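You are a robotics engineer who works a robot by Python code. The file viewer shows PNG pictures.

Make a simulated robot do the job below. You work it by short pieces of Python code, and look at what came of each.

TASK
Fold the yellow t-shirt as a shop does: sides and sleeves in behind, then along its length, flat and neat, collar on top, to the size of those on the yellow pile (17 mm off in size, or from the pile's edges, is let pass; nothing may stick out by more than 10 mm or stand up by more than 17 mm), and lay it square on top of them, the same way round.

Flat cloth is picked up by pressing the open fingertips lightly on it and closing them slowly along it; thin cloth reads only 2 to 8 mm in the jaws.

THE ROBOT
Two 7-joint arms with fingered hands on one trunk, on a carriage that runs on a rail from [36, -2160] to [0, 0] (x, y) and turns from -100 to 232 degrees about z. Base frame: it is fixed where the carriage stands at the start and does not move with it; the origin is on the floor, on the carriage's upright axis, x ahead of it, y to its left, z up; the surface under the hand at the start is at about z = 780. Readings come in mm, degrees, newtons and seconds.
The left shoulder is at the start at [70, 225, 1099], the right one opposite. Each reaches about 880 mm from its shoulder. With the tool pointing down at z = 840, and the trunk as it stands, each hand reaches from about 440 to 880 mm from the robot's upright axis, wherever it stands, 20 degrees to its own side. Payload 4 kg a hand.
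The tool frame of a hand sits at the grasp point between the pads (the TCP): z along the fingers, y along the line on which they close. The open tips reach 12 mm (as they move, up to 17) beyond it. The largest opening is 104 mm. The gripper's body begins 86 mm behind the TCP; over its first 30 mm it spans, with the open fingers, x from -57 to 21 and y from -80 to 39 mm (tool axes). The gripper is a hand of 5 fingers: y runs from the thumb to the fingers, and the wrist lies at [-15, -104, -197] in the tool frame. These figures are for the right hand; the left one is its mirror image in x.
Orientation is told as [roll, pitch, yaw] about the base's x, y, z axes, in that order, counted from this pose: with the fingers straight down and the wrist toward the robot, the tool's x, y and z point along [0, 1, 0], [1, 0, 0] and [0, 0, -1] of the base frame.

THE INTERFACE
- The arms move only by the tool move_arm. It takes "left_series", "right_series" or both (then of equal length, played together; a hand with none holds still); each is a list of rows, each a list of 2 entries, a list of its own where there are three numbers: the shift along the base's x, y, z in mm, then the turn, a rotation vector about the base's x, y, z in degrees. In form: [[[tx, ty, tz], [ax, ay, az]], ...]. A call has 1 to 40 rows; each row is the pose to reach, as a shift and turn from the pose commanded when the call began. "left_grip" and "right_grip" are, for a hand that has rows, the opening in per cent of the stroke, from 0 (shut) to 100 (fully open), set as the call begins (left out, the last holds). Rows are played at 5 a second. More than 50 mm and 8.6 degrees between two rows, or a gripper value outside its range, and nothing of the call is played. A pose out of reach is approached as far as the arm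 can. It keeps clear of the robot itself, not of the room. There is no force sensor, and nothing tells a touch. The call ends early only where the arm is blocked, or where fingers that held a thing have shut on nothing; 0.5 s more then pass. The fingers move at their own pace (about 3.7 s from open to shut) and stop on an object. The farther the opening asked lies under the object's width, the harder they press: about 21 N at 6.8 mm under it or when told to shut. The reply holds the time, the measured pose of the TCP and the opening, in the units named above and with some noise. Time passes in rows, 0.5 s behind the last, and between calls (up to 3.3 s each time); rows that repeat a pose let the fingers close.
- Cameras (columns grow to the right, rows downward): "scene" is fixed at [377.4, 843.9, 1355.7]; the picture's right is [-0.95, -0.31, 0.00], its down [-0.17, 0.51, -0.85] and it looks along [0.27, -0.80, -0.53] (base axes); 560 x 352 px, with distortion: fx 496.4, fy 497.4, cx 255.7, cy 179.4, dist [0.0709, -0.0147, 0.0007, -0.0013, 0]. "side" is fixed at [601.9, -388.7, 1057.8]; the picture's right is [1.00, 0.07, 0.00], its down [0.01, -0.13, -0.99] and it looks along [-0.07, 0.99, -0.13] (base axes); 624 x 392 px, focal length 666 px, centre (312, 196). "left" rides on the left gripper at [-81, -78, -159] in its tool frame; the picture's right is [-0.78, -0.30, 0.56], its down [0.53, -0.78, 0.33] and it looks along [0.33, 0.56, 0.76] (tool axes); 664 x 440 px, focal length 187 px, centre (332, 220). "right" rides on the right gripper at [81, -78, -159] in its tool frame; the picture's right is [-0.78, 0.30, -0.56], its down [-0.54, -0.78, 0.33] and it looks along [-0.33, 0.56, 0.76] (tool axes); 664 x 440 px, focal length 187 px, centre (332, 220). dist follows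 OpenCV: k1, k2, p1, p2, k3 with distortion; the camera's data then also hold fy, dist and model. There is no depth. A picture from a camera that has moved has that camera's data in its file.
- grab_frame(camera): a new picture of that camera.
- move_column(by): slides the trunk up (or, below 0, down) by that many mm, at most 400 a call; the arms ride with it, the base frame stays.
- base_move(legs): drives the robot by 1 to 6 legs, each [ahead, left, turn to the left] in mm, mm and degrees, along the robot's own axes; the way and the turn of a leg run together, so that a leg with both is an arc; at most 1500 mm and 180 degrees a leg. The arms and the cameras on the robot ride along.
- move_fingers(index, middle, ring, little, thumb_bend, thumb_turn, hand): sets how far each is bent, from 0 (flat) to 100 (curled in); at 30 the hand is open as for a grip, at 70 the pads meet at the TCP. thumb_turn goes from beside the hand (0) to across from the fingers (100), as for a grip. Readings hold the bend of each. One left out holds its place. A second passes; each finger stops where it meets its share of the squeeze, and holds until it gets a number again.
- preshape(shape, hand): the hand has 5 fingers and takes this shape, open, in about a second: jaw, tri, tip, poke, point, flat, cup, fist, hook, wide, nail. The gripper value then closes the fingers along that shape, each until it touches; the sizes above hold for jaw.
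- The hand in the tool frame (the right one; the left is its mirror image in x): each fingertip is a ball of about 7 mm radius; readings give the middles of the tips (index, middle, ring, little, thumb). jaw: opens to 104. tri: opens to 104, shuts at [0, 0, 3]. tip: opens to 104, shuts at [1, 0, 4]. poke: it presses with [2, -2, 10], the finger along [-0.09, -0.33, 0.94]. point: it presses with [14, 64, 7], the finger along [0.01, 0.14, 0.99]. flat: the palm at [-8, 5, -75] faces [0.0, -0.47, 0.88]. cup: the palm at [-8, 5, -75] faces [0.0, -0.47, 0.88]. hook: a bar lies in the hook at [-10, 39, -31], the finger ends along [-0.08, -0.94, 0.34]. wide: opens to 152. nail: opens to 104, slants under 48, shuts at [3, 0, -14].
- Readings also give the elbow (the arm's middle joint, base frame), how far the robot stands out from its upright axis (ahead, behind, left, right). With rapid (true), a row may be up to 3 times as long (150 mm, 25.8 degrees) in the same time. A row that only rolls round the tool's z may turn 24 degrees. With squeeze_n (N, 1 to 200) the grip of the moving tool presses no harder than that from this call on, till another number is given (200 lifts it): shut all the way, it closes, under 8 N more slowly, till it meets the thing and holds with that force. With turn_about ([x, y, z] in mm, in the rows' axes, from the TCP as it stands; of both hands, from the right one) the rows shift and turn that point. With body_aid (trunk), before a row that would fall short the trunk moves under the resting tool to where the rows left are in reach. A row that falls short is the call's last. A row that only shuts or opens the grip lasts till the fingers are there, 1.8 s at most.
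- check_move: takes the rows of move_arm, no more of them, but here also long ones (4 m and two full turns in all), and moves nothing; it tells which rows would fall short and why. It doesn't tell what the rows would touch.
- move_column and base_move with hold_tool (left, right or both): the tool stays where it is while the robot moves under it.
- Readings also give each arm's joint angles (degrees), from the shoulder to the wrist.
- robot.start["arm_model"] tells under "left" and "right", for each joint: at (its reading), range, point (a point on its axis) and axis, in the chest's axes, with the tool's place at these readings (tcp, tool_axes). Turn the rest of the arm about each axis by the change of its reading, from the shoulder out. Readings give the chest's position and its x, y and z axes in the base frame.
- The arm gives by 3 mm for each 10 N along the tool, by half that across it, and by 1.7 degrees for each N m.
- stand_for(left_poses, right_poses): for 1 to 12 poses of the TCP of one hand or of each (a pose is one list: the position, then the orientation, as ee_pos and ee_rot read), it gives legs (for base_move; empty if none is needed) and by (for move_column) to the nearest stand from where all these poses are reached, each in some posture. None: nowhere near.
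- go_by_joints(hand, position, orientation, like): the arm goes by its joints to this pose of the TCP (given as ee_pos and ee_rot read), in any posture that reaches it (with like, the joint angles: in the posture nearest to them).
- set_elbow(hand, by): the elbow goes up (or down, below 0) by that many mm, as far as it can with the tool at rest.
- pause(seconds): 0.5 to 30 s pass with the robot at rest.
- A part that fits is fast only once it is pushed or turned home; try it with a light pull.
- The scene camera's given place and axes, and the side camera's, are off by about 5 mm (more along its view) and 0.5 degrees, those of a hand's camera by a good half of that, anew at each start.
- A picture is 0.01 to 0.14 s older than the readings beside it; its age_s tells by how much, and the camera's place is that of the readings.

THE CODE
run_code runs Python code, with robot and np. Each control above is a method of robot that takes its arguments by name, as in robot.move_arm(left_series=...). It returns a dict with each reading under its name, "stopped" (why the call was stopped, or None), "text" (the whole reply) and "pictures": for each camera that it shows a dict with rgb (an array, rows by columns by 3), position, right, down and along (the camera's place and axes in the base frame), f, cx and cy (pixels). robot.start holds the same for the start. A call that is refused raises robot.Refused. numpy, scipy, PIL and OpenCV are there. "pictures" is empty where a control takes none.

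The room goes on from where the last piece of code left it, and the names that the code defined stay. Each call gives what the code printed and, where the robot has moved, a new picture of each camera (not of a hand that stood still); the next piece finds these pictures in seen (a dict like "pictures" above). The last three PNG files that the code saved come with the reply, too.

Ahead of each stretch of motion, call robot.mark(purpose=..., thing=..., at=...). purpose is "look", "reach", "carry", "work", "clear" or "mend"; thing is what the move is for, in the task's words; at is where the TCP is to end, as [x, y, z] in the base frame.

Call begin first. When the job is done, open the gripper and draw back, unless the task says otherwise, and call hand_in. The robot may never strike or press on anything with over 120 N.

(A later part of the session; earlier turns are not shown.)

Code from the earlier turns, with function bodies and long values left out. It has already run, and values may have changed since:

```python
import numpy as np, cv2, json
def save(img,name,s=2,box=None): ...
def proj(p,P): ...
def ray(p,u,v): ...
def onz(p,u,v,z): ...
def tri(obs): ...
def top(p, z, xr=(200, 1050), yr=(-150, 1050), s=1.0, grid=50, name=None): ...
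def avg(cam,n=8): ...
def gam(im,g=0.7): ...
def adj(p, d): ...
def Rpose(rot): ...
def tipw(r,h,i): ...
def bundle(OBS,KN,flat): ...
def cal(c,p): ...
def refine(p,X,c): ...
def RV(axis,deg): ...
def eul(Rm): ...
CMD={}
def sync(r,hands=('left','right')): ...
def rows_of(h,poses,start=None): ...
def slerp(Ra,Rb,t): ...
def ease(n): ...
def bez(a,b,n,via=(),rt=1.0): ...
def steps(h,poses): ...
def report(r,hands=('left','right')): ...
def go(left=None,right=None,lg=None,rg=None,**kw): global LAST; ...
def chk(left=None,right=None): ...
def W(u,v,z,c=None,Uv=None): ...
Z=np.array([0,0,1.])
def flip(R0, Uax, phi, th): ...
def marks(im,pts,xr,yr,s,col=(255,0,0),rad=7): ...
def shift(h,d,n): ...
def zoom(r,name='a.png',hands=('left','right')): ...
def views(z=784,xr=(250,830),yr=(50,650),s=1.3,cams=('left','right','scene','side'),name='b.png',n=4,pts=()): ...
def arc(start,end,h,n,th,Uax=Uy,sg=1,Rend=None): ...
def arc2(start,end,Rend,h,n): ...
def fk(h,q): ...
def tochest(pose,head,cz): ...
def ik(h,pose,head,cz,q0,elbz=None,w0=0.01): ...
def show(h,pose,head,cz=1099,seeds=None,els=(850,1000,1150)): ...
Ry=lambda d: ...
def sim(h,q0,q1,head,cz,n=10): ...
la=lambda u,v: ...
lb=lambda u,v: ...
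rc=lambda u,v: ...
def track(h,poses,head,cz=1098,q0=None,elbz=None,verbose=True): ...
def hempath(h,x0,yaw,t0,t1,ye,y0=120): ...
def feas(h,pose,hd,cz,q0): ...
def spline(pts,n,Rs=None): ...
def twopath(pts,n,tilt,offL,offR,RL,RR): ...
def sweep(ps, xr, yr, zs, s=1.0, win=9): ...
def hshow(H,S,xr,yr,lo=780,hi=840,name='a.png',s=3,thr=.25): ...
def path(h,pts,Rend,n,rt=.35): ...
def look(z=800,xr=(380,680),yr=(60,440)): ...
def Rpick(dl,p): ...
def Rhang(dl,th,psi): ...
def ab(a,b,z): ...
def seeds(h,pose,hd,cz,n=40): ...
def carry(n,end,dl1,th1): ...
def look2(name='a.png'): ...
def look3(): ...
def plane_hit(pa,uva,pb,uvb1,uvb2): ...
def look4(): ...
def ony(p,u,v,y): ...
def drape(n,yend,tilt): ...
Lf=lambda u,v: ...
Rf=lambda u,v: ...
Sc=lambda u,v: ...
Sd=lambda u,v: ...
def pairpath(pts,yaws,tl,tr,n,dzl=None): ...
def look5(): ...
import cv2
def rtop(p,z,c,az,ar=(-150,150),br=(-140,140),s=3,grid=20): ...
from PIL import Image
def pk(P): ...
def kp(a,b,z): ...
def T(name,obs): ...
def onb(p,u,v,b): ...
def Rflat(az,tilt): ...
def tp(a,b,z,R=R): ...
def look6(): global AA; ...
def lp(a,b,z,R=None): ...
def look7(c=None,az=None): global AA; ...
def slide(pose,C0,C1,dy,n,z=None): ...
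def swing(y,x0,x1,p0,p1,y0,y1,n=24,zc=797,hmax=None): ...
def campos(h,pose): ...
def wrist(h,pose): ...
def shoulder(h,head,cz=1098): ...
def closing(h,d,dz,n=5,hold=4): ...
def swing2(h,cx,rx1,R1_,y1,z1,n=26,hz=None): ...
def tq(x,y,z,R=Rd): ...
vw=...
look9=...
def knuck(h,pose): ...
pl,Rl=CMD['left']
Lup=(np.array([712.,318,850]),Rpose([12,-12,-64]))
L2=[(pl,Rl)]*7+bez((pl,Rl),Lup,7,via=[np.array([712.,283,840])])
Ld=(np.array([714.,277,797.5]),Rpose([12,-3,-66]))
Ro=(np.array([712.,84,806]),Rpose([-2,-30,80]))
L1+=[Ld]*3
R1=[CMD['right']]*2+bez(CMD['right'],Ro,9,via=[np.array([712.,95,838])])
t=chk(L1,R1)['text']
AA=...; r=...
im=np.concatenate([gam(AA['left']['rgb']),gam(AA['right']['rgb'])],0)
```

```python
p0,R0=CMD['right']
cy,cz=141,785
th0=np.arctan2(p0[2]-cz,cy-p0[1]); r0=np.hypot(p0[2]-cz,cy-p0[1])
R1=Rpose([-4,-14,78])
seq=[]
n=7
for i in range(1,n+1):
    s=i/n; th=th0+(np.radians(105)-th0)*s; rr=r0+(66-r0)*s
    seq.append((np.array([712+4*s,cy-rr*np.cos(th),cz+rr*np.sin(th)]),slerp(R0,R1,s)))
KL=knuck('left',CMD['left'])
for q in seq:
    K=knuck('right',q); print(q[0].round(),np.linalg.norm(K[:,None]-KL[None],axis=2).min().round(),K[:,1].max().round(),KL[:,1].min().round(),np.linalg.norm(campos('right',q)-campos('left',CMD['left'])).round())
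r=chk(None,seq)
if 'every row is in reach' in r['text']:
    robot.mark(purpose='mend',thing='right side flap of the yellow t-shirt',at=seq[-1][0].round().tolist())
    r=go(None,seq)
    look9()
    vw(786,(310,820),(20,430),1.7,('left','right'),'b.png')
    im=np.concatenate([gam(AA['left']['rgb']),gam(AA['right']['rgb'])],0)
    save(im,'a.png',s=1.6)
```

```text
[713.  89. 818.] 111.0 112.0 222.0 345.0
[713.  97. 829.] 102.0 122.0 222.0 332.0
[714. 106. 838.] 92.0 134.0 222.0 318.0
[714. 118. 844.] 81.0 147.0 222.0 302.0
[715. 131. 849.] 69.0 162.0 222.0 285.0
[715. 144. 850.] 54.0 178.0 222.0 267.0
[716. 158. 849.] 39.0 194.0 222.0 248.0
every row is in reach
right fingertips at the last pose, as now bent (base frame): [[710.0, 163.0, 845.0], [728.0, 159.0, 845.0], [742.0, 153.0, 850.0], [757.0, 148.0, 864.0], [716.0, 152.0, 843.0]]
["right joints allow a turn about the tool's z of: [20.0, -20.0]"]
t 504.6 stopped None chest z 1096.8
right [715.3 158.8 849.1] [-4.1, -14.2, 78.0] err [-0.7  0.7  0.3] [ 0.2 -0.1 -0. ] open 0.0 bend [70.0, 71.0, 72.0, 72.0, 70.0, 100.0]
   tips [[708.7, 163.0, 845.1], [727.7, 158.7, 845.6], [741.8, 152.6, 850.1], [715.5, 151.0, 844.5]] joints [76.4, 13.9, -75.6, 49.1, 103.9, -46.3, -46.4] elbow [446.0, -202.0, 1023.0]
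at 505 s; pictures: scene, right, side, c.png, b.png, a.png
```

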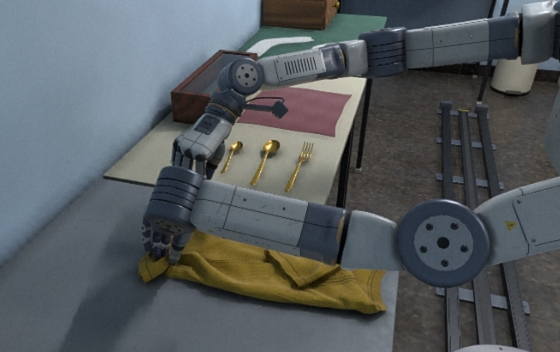

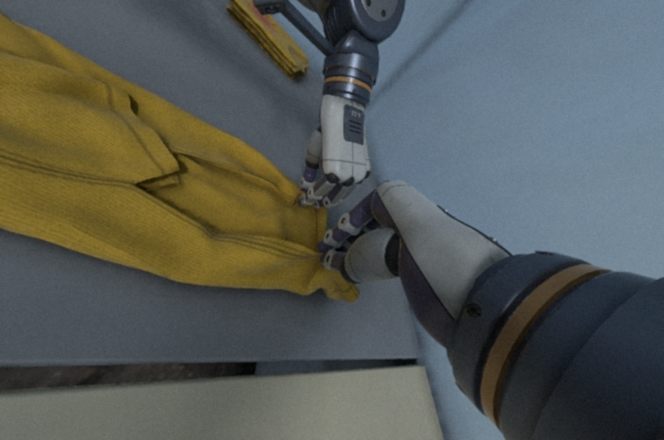

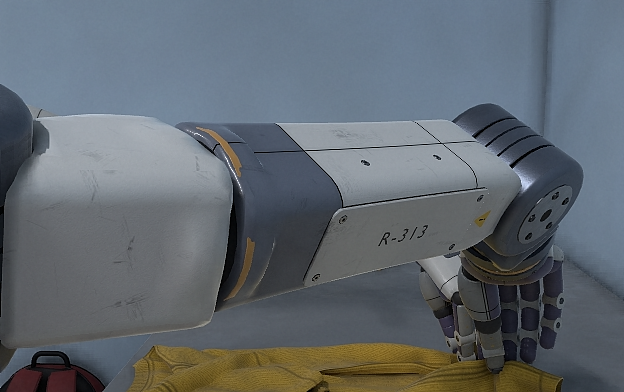

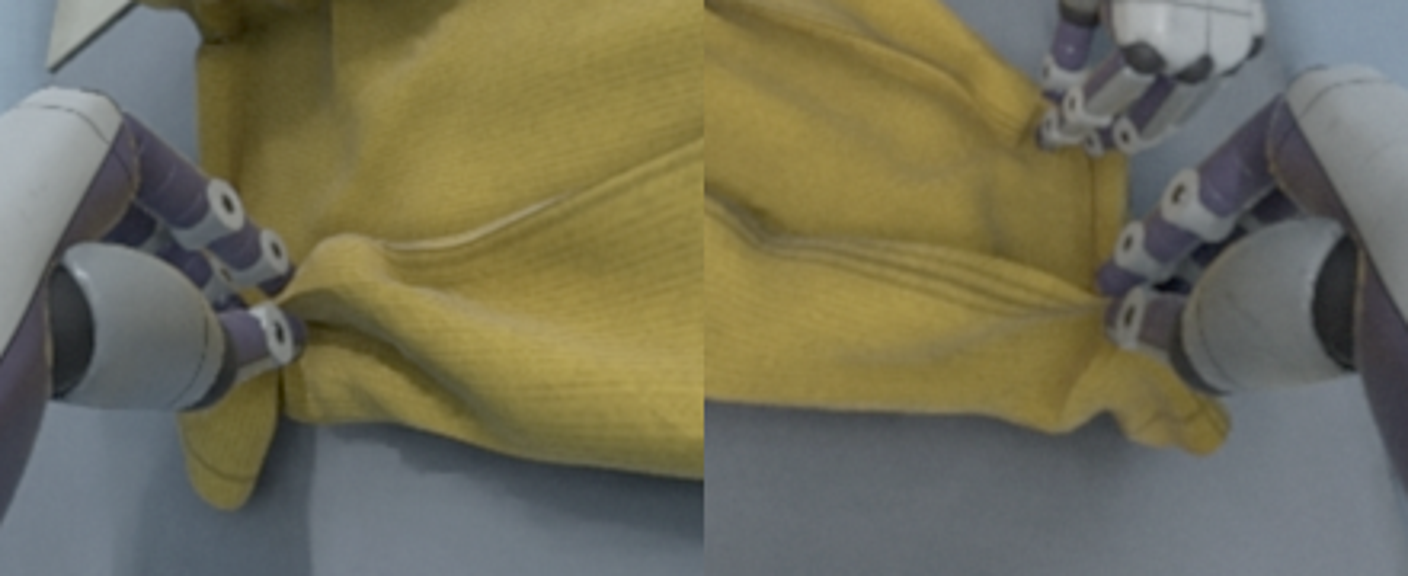

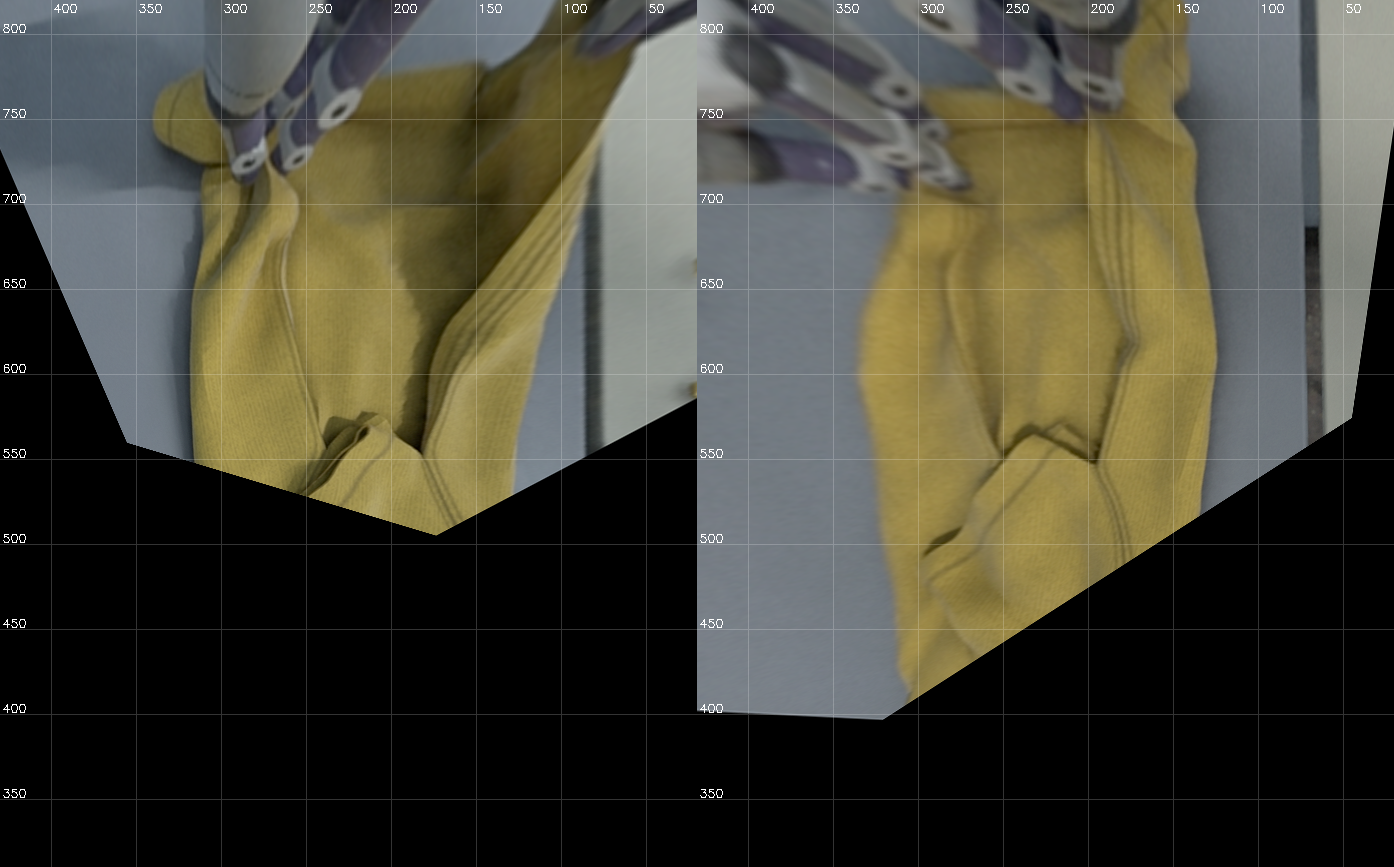

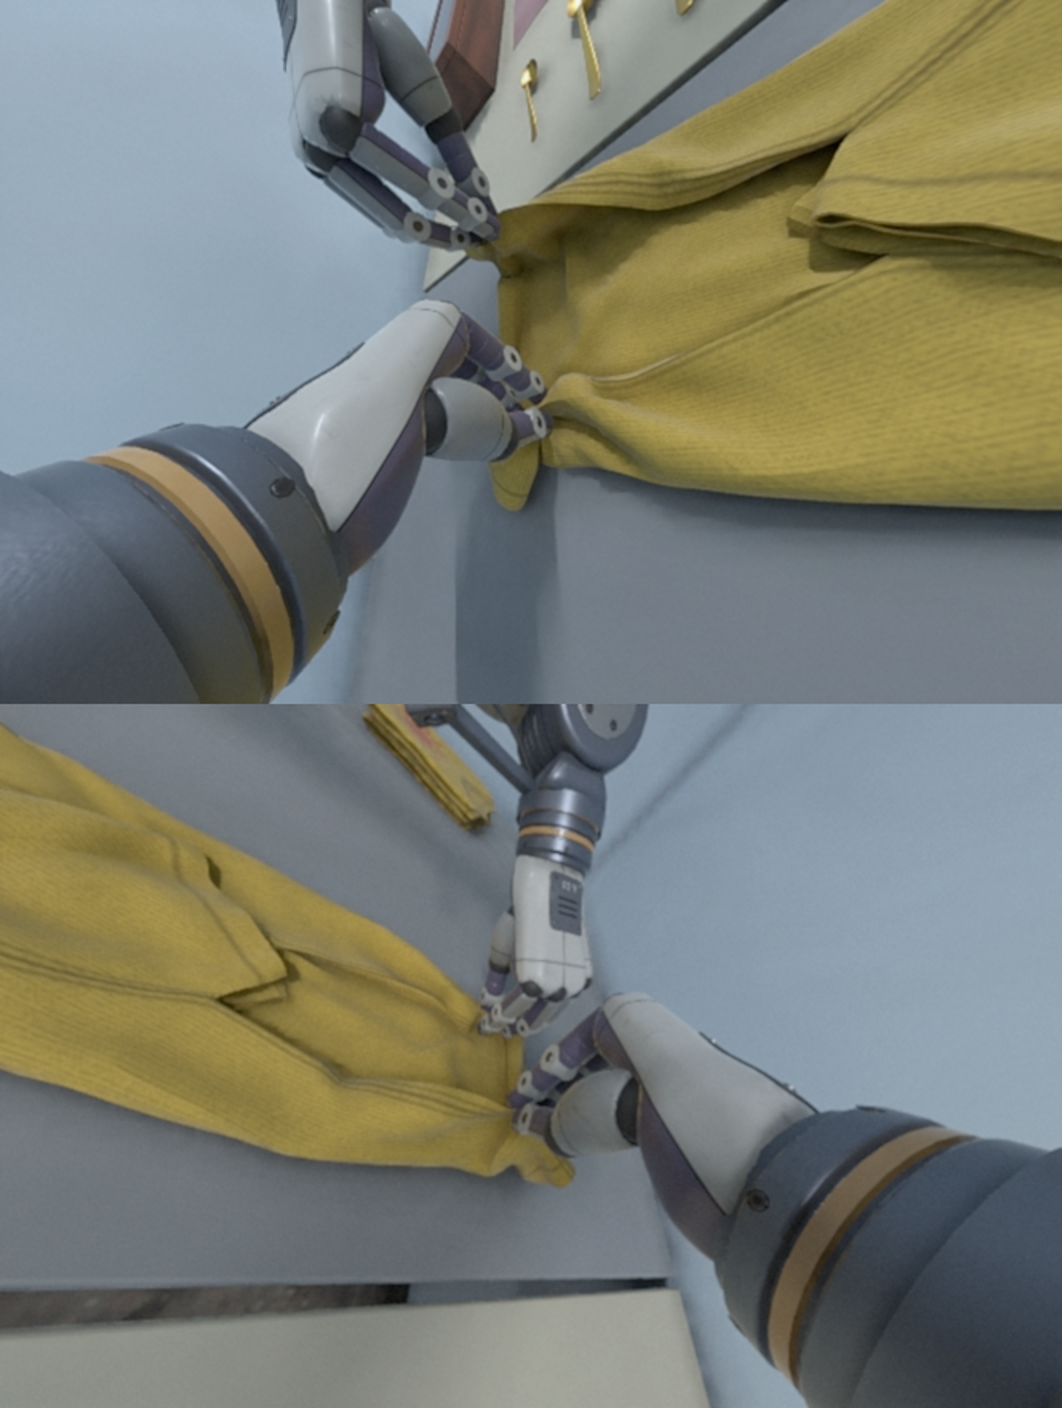

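```python
AA={k:avg(k,8) for k in ('left','right','scene','side')}
for k in AA: print(k,np.round(AA[k]['position']))
def ymask(rgb):
    f=rgb.astype(float); return (f[...,0]+f[...,1])/2-f[...,2]
def edges(p,z=786,xs=range(380,781,20),yr=(60,400),thr=22):
    out={}
    for x in xs:
        ys=np.arange(yr[0],yr[1],0.5)
        uv=proj(p,np.stack([np.full_like(ys,x),ys,np.full_like(ys,z)],-1))-0.5
        uv=np.nan_to_num(uv,nan=-100).astype(np.float32)
        c=cv2.remap(p['rgb'].astype(np.float32),uv[None,:,0],uv[None,:,1],cv2.INTER_LINEAR)[0]
        s=ymask(c)/(c.sum(1)/3+10)
        m=s>0.35
        out[x]=(ys[m].min(),ys[m].max()) if m.any() else None
    return out
E={k:edges(cal(k,AA[k])) for k in ('left','right','scene')}
for x in range(380,781,20): print(x,[E[k][x] for k in ('left','right','scene')])
ims=[np.asarray(top(dict(cal(c,AA[c]),rgb=gam(AA[c]['rgb'])),786,(320,820),(60,400),2)) for c in ('scene','right')]
Image.fromarray(np.concatenate(ims,1).astype(np.uint8)).save('c.png')
```

```text
left [577. 308. 933.]
right [601.  66. 979.]
scene [ 377.  844. 1356.]
side [ 602. -389. 1058.]
380 [None, None, (np.float64(192.5), np.float64(289.0))]
400 [None, None, (np.float64(197.5), np.float64(292.5))]
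420 [None, (np.float64(283.5), np.float64(301.5)), (np.float64(205.0), np.float64(294.0))]
440 [None, (np.float64(252.5), np.float64(307.0)), (np.float64(208.5), np.float64(298.5))]
460 [None, (np.float64(221.0), np.float64(308.0)), (np.float64(205.5), np.float64(302.0))]
480 [None, (np.float64(190.0), np.float64(310.0)), (np.float64(201.5), np.float64(305.0))]
500 [None, (np.float64(158.5), np.float64(314.5)), (np.float64(200.5), np.float64(307.0))]
520 [(np.float64(136.0), np.float64(227.5)), (np.float64(132.0), np.float64(317.0)), (np.float64(202.0), np.float64(311.5))]
540 [(np.float64(123.0), np.float64(294.5)), (np.float64(129.5), np.float64(318.5)), (np.float64(200.5), np.float64(313.5))]
560 [(np.float64(121.5), np.float64(313.5)), (np.float64(127.0), np.float64(321.0)), (np.float64(199.0), np.float64(313.5))]
580 [(np.float64(117.0), np.float64(315.5)), (np.float64(125.5), np.float64(325.5)), (np.float64(198.0), np.float64(313.5))]
600 [(np.float64(112.5), np.float64(315.0)), (np.float64(123.0), np.float64(329.0)), (np.float64(197.0), np.float64(313.5))]
620 [(np.float64(108.5), np.float64(314.5)), (np.float64(122.0), np.float64(328.0)), (np.float64(196.5), np.float64(311.0))]
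640 [(np.float64(103.0), np.float64(314.0)), (np.float64(124.5), np.float64(325.0)), (np.float64(195.5), np.float64(311.5))]
660 [(np.float64(95.5), np.float64(311.5)), (np.float64(128.0), np.float64(316.5)), (np.float64(195.0), np.float64(308.5))]
680 [(np.float64(90.0), np.float64(307.5)), (np.float64(131.0), np.float64(309.5)), (np.float64(192.5), np.float64(310.0))]
700 [(np.float64(85.0), np.float64(309.0)), (np.float64(135.0), np.float64(305.0)), (np.float64(190.5), np.float64(312.0))]
720 [(np.float64(79.5), np.float64(308.0)), (np.float64(133.5), np.float64(270.0)), (np.float64(283.0), np.float64(313.5))]
740 [(np.float64(74.5), np.float64(336.0)), (np.float64(139.0), np.float64(276.5)), (np.float64(275.0), np.float64(332.5))]
760 [(np.float64(67.5), np.float64(334.5)), (np.float64(144.0), np.float64(290.5)), (np.float64(267.5), np.float64(308.0))]
780 [(np.float64(60.0), np.float64(172.0)), (np.float64(138.5), np.float64(175.5)), None]
at 505 s; pictures: c.png
```

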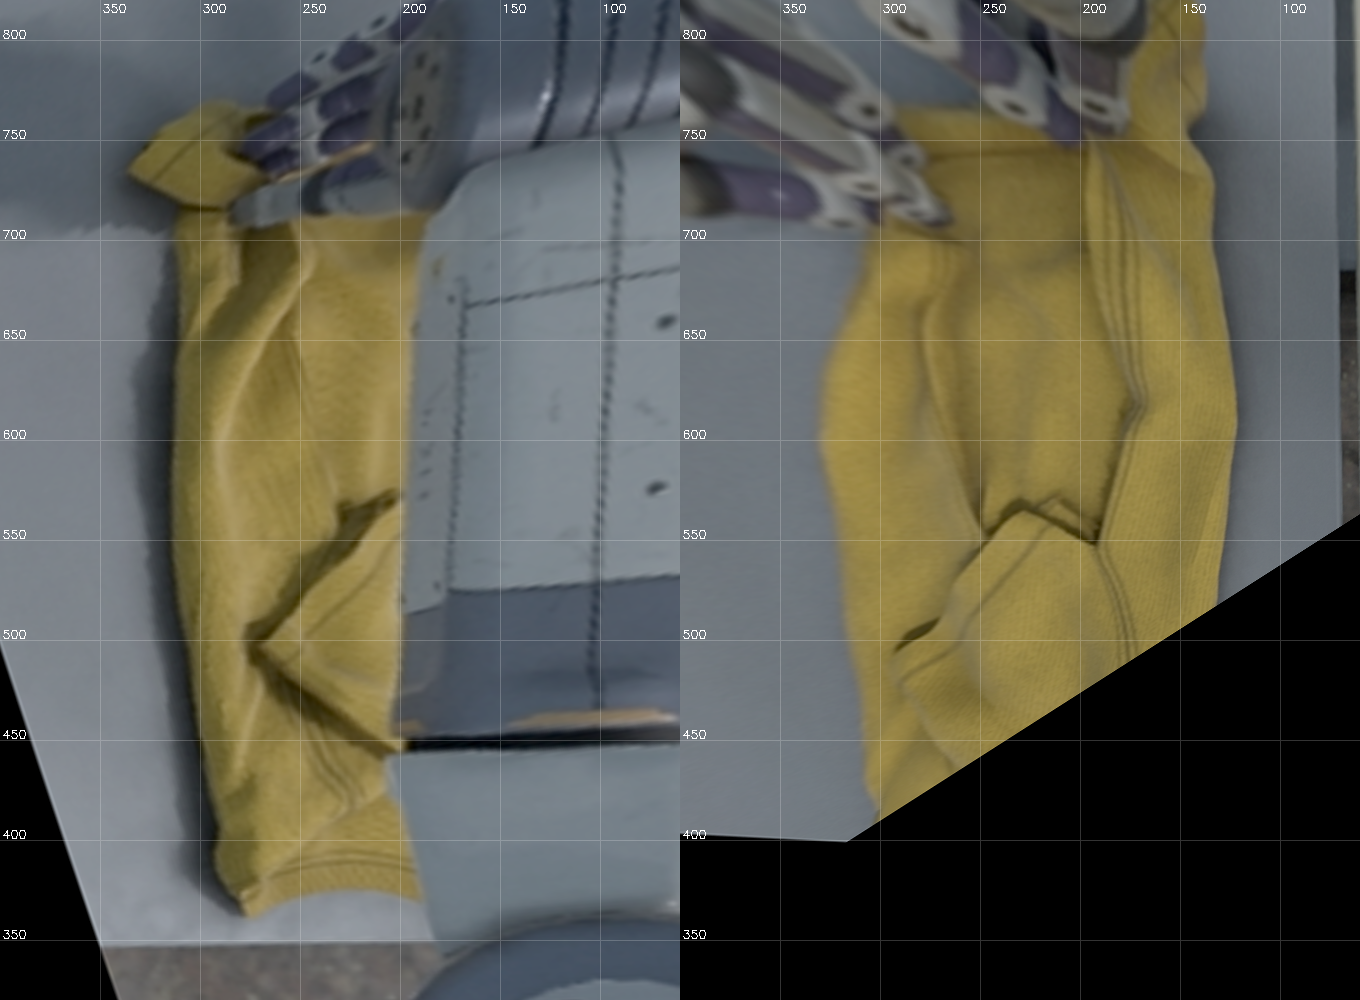

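```python
def zoom(p,box,s,name=None,pts=(),g=0.7,step=10):
    im=Image.fromarray(gam(p['rgb'],g)).crop(box); im=np.asarray(im.resize((im.width*s,im.height*s),Image.BICUBIC)).copy()
    for u in range(int(np.ceil(box[0]/step)*step),box[2],step):
        cv2.line(im,((u-box[0])*s,0),((u-box[0])*s,8),(255,255,255),1)
        if u%(2*step)==0: cv2.putText(im,str(u),((u-box[0])*s-10,20),0,.4,(255,255,255),1)
    for v in range(int(np.ceil(box[1]/step)*step),box[3],step):
        cv2.line(im,(0,(v-box[1])*s),(8,(v-box[1])*s),(255,255,255),1)
        if v%(2*step)==0: cv2.putText(im,str(v),(10,(v-box[1])*s+4),0,.4,(255,255,255),1)
    for P in pts:
        uv=proj(p,P)
        if np.isfinite(uv).all(): cv2.circle(im,(int((uv[0]-box[0])*s),int((uv[1]-box[1])*s)),3,(255,0,0),-1)
    if name: Image.fromarray(im).save(name)
    return im
zoom(AA['left'],(280,20,600,200),4,'a.png');zoom(AA['right'],(90,130,370,320),5,'b.png');
```

```text
at 505 s; pictures: a.png, b.png
```

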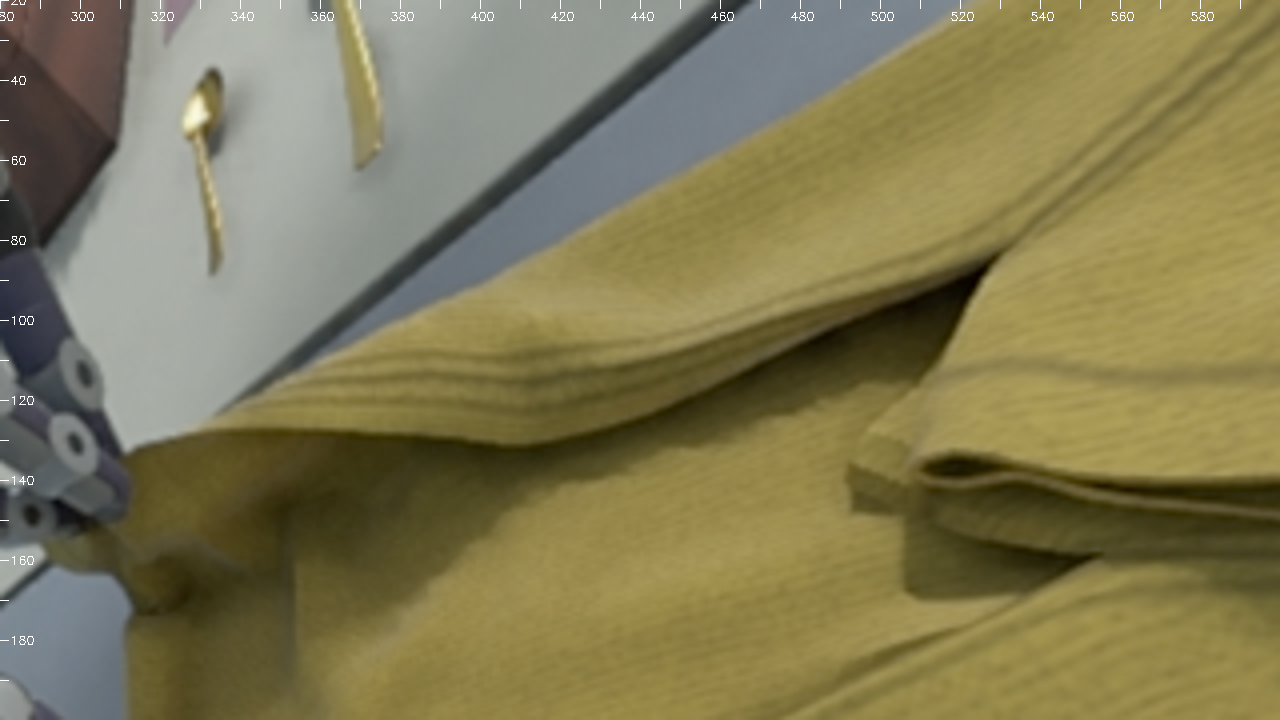

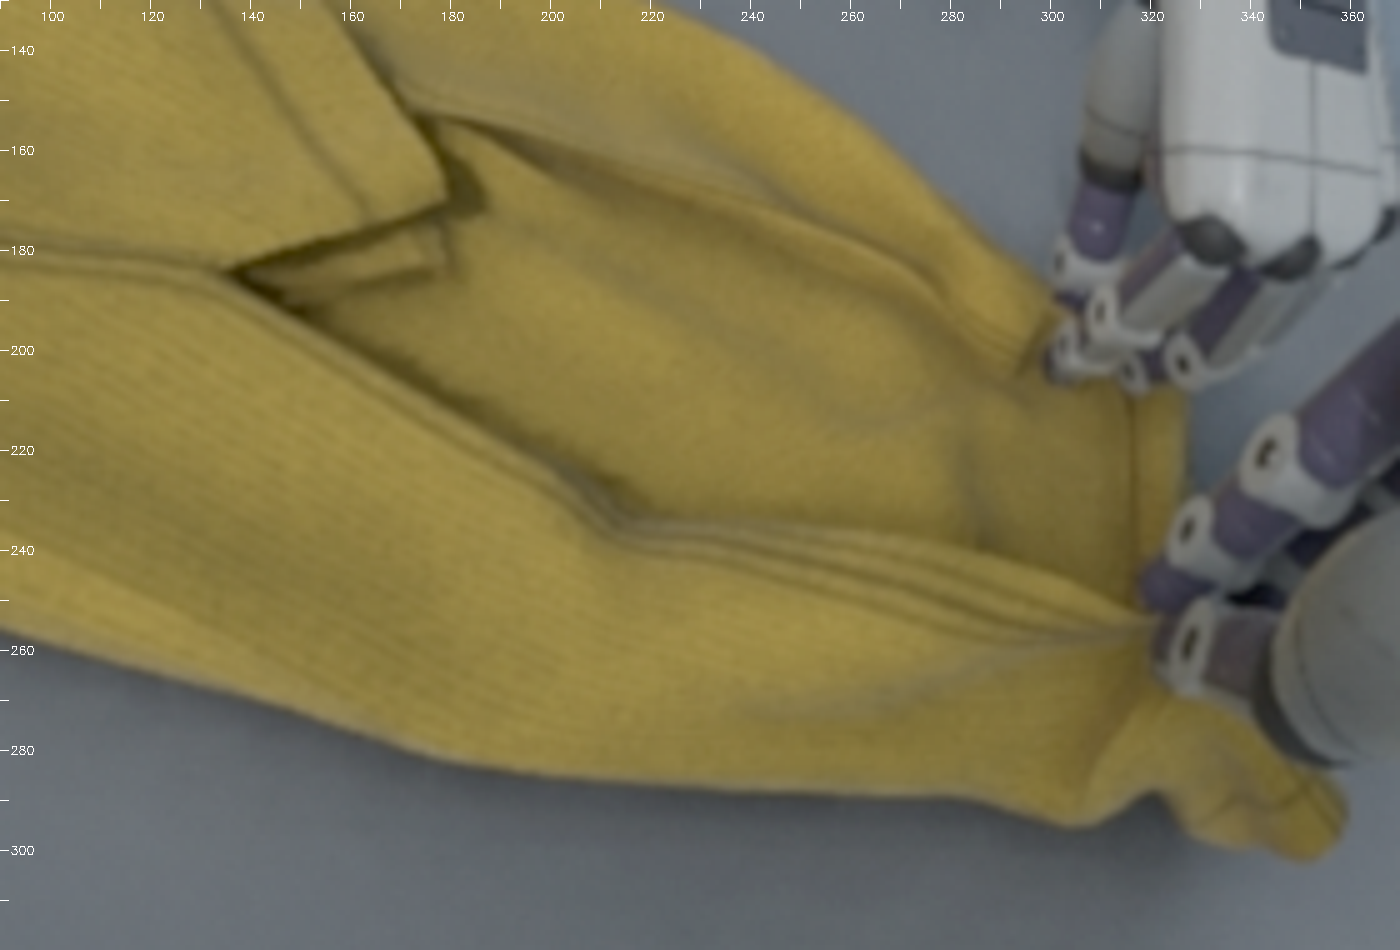

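```python
def curve3d(pa,ca,pb,cb):
    ca=np.array(ca,float); cb=np.array(cb,float)
    t=np.linspace(0,len(cb)-1,400); B=np.stack([np.interp(t,range(len(cb)),cb[:,k]) for k in (0,1)],1)
    out=[]
    for u,v in ca:
        best=None
        for b in B:
            Xp,e=tri([(pa,u,v),(pb,b[0],b[1])]); ee=np.abs(np.array(e)).sum()
            if np.isfinite(ee) and (best is None or ee<best[0]): best=(ee,Xp)
        out.append(best)
    return out
pl,pr=cal('left',AA['left']),cal('right',AA['right'])
# outer seam line (stitch nearest to the fold)
cl=[(530,77),(510,83),(480,93),(455,102),(430,107),(400,110),(380,109)]
cr=[(120,184),(135,189),(160,203),(190,222),(205,233),(214,240),(235,242),(260,250),(285,257)]
for e,P in curve3d(pl,cl,pr,cr): print(round(e,1),P.round())
print('edge')
cl=[(528,85),(500,94),(470,110),(440,124),(410,131),(380,129),(350,127)]
cr=[(125,180),(137,185),(160,197),(190,216),(205,226),(215,234),(240,234),(270,237),(295,244),(315,253)]
for e,P in curve3d(pl,cl,pr,cr): print(round(e,1),P.round())
```

```text
0.2 [551. 182. 796.]
0.1 [560. 179. 797.]
0.4 [574. 175. 798.]
0.2 [589. 170. 798.]
0.0 [606. 163. 800.]
0.0 [627. 156. 808.]
0.2 [640. 152. 819.]
edge
0.1 [553. 186. 795.]
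0.3 [566. 183. 796.]
0.6 [582. 180. 793.]
0.0 [603. 176. 790.]
0.0 [626. 171. 795.]
0.0 [645. 168. 813.]
0.0 [666. 163. 830.]
at 505 s; pictures: none, as the robot has not moved
```

```python
Rl=Rpose([6,-28,-72])
pL,RL=CMD['left']
n=13
left=[(pL,RL)]*3+[(pL+Z*6,RL)]+bez((pL+Z*6,RL),(np.array([596,214,833.]),Rl),9,via=[(706,285,850),(620,250,860)])
right=bez(CMD['right'],(np.array([718,166,868.]),Rpose([-4,-12,78])),5)
right=right+[right[-1]]*(len(left)-len(right))
for a,b in zip(left,right):
    print(a[0].round(),np.linalg.norm(knuck('left',a)[:,None]-knuck('right',b)[None],axis=2).min().round(),np.linalg.norm(campos('right',b)-campos('left',a)).round(),np.linalg.norm(campos('right',b)-knuck('left',a),axis=1).min().round())
r=chk(left,right)
```

```text
[714. 277. 798.] 38.0 247.0 205.0
[714. 277. 798.] 39.0 245.0 204.0
[714. 277. 798.] 39.0 244.0 203.0
[714. 277. 804.] 37.0 241.0 200.0
[711. 278. 813.] 36.0 245.0 199.0
[703. 277. 824.] 35.0 251.0 195.0
[690. 274. 835.] 39.0 258.0 186.0
[671. 267. 843.] 42.0 265.0 175.0
[650. 257. 847.] 45.0 271.0 163.0
[630. 245. 847.] 41.0 277.0 154.0
[613. 233. 844.] 44.0 281.0 150.0
[602. 222. 838.] 51.0 285.0 148.0
[596. 214. 833.] 56.0 287.0 148.0
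every row is in reach
left fingertips at the last pose, as now bent (base frame): [[592.0, 205.0, 831.0], [609.0, 215.0, 831.0], [621.0, 223.0, 834.0], [633.0, 234.0, 848.0], [594.0, 219.0, 826.0]]
right fingertips at the last pose, as now bent (base frame): [[712.0, 171.0, 864.0], [731.0, 167.0, 864.0], [744.0, 161.0, 869.0], [759.0, 157.0, 883.0], [718.0, 159.0, 863.0]]
at 505 s; pictures: scene, side
```

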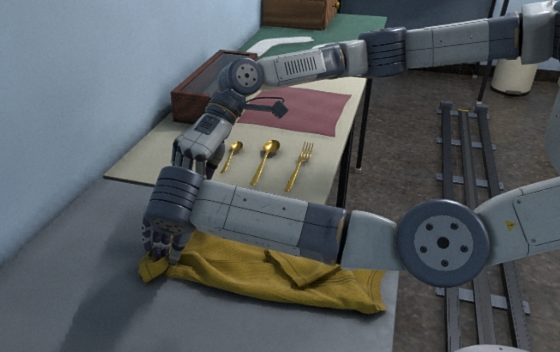

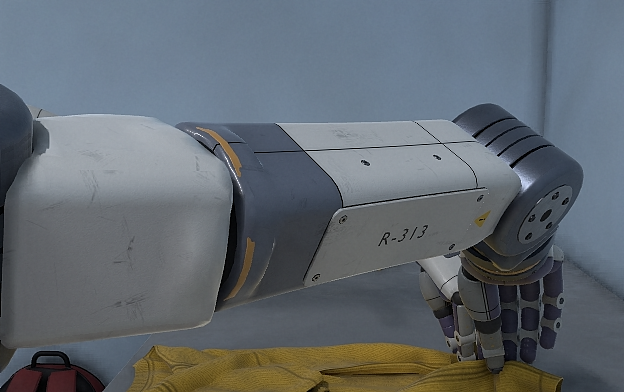

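```python
robot.mark(purpose='mend',thing='right side flap of the yellow t-shirt',at=[596,214,833])
r=go(left,right,lg=36)
look9()
vw(786,(310,820),(20,430),1.7,('left','right'),'b.png')
im=np.concatenate([gam(AA['left']['rgb']),gam(AA['right']['rgb'])],0)
save(im,'a.png',s=1.6)
```

```text
["left joints allow a turn about the tool's z of: [110.0, -160.0]", "right joints allow a turn about the tool's z of: [20.0, -20.0]"]
t 508.0 stopped None chest z 1097.6
left [595.6 214.6 833.2] [5.9, -28.0, -71.7] err [-0.4  0.6  0.2] [-0.   0.1  0.3] open 35.3 bend [56.0, 55.0, 56.0, 56.0, 56.0, 100.0]
   tips [[598.5, 189.2, 841.8], [613.7, 195.2, 842.5], [627.7, 202.6, 848.1], [589.0, 234.7, 817.9]] joints [43.2, 23.5, -25.7, 74.5, 92.2, -72.9, -67.0] elbow [222.0, 405.0, 880.0]
right [718.3 166.7 867.9] [-4.2, -12.4, 78.0] err [ 0.3  0.7 -0.1] [ 0.4 -0.3 -0. ] open 0.0 bend [70.0, 71.0, 72.0, 72.0, 70.0, 100.0]
   tips [[711.7, 170.8, 863.8], [730.6, 166.4, 864.4], [744.8, 160.5, 869.0], [718.4, 158.7, 863.6]] joints [79.1, 11.5, -76.0, 46.3, 103.1, -49.0, -44.8] elbow [449.0, -187.0, 1039.0]
at 508 s; pictures: scene, right, left, side, c.png, b.png, a.png
```

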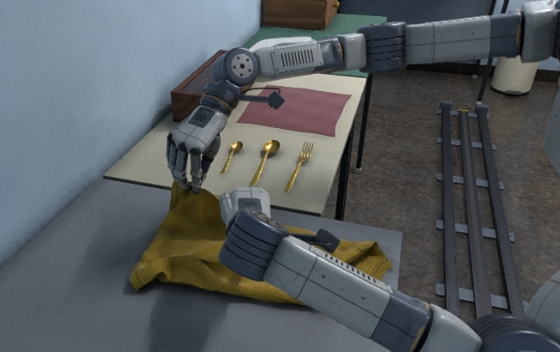

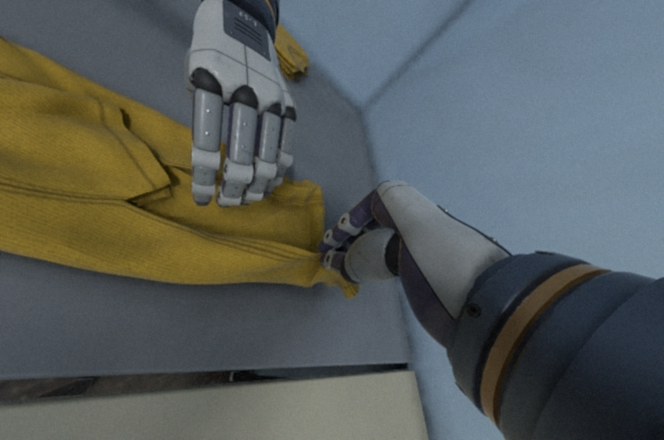

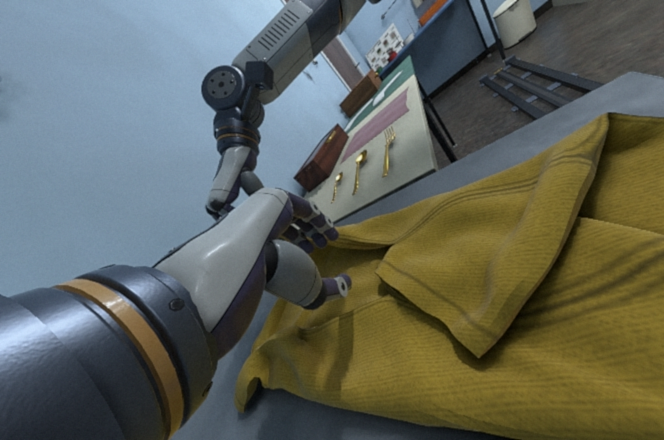

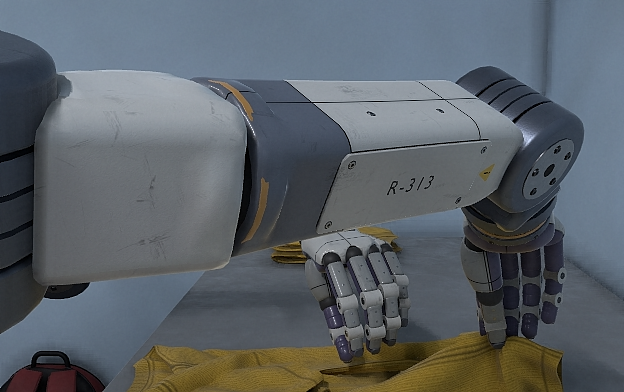

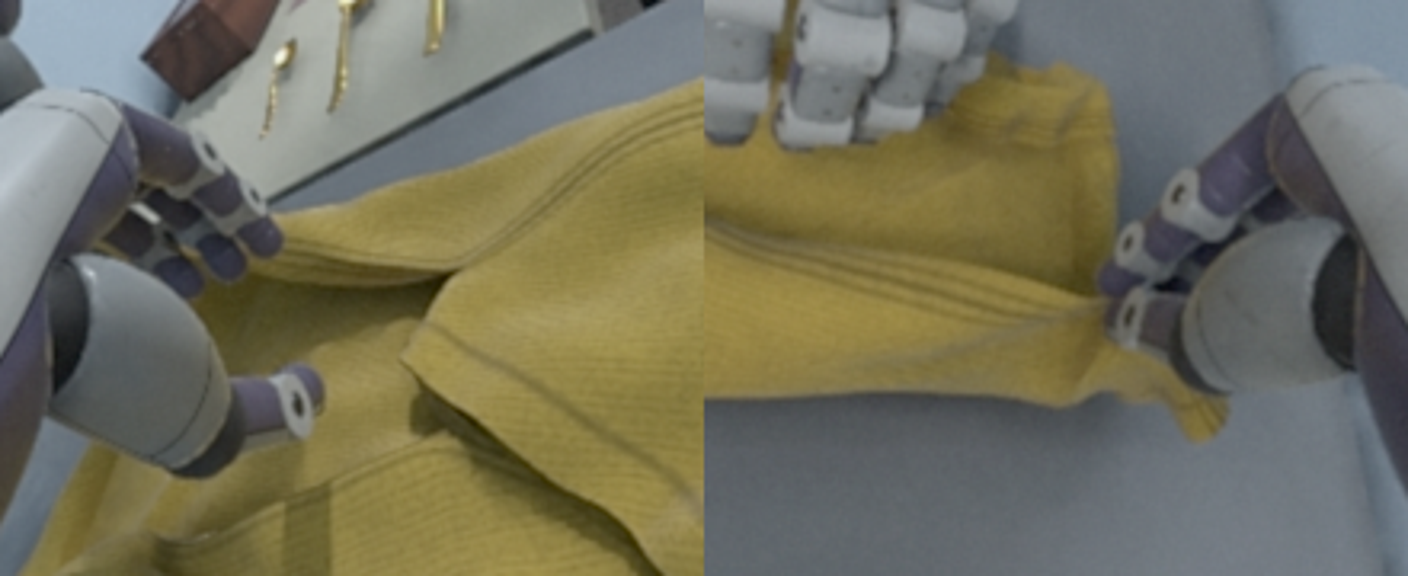

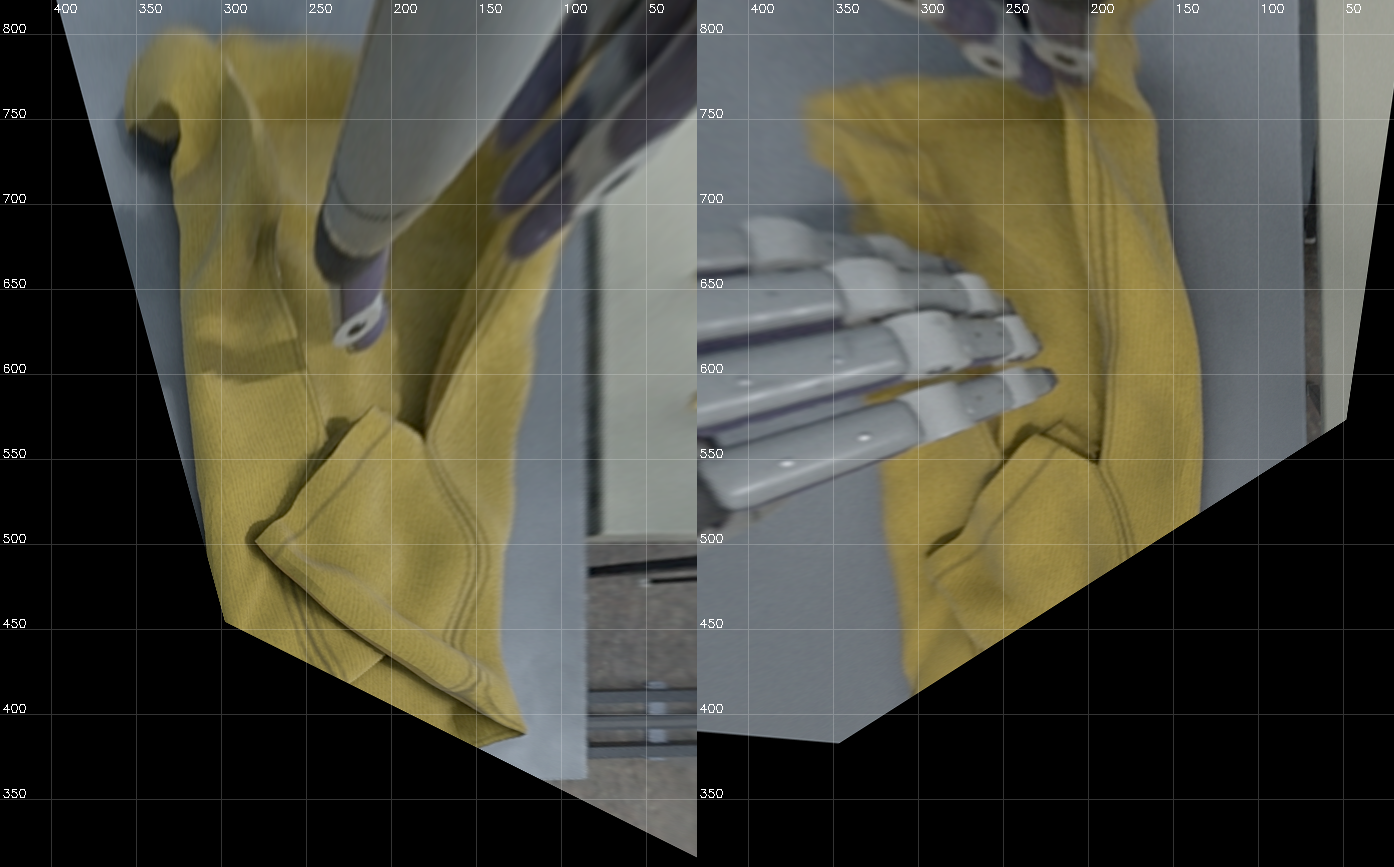

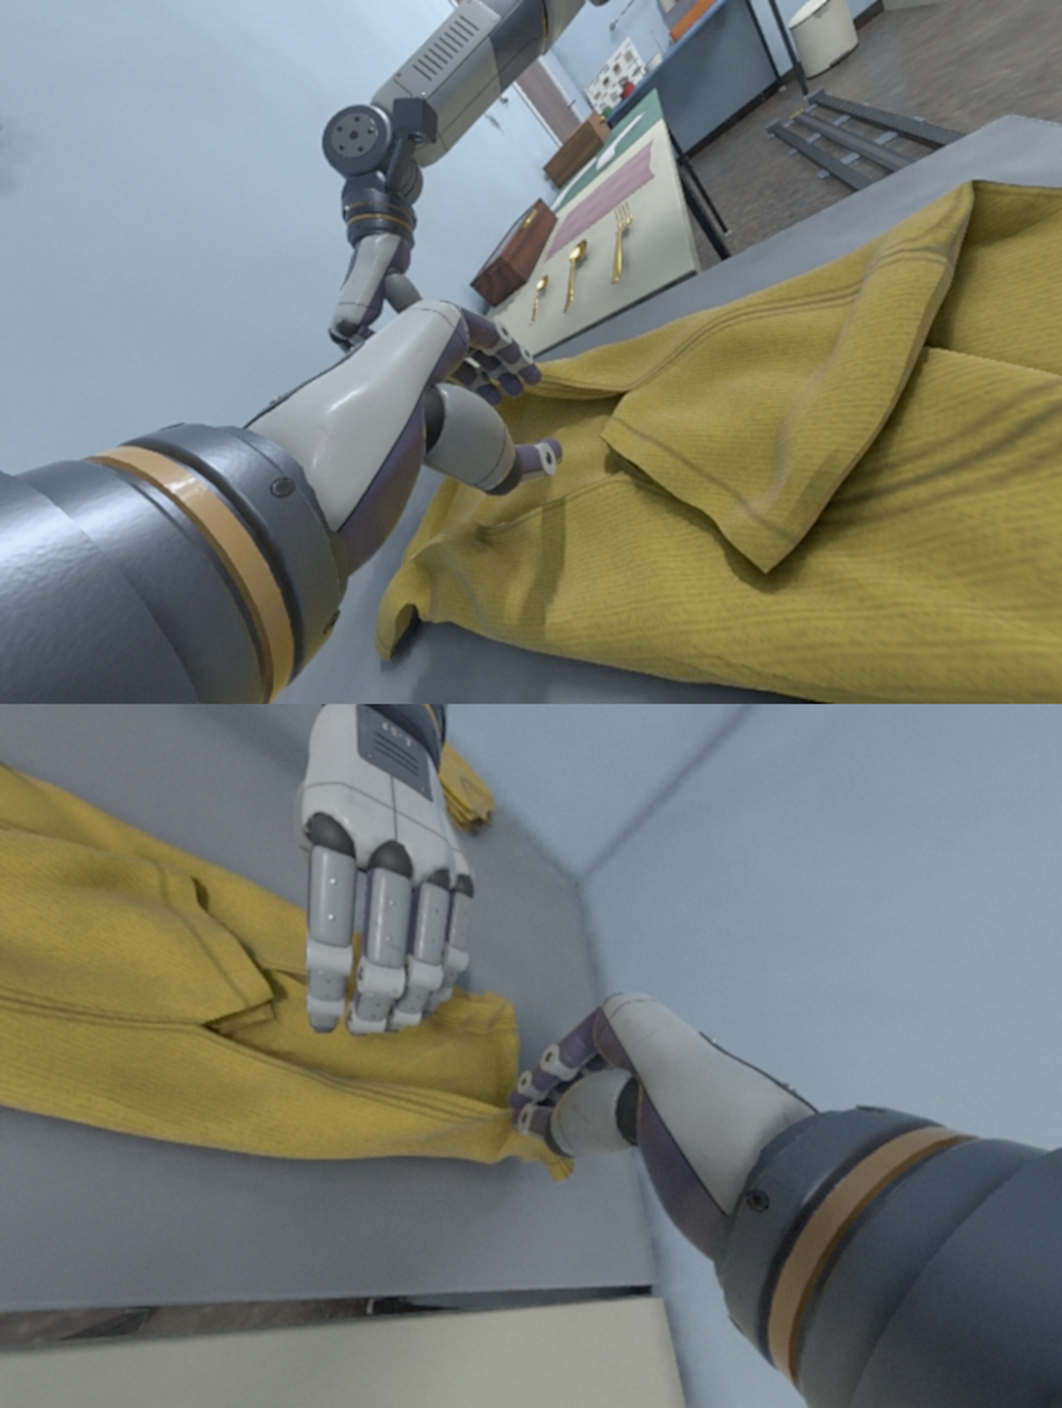

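```python
AA={k:avg(k,6) for k in ('left','right')}
zoom(AA['left'],(300,190,440,310),8,'a.png');zoom(AA['right'],(110,160,350,310),5,'b.png');
```

```text
at 508 s; pictures: a.png, b.png
```

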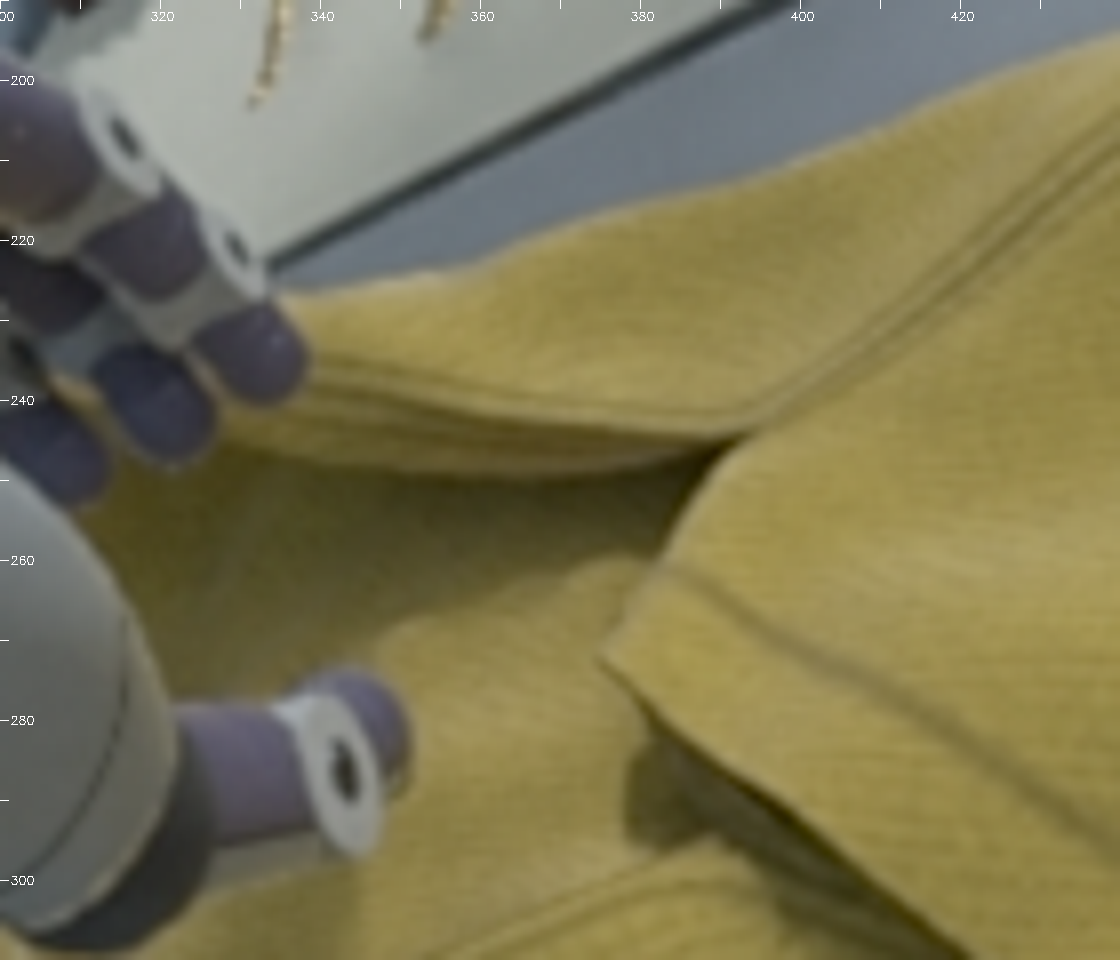

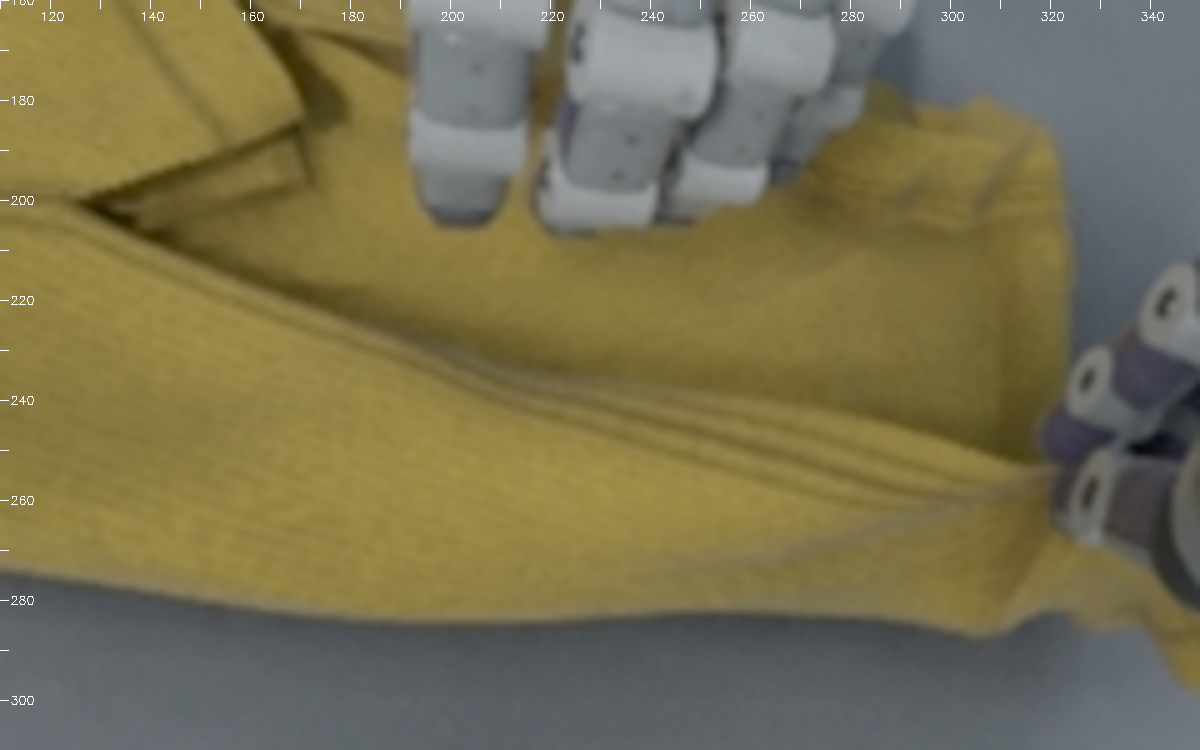

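```python
pl,pr=cal('left',AA['left']),cal('right',AA['right'])
cl=[(392,241),(380,241.5),(365,240),(352,237),(340,234)]
cr=[(112,205),(125,203),(140,210),(160,219),(190,231),(215,241),(250,251),(285,261)]
for e,P in curve3d(pl,cl,pr,cr): print(round(e,1),P.round())
print('edge')
cl=[(392,245),(380,248),(365,250),(350,249),(335,247),(326,245)]
cr=[(118,199),(127,201),(140,206),(160,215),(190,226),(215,234),(245,238),(280,243),(315,253)]
for e,P in curve3d(pl,cl,pr,cr): print(round(e,1),P.round())
print(tri([(pl,375.5,272),(pr,171,184)]))
```

```text
0.0 [554. 183. 797.]
0.1 [568. 180. 799.]
0.0 [586. 175. 804.]
0.0 [601. 170. 812.]
0.0 [617. 164. 820.]
edge
0.0 [555. 186. 795.]
0.1 [570. 185. 795.]
0.0 [591. 182. 797.]
0.0 [610. 179. 803.]
0.2 [629. 177. 813.]
0.2 [639. 175. 820.]
(array([568.14965968, 217.70668207, 799.10713976]), [array([ 0.4, -0.3]), array([ 0.6, -0.1])])
at 508 s; pictures: none, as the robot has not moved
```

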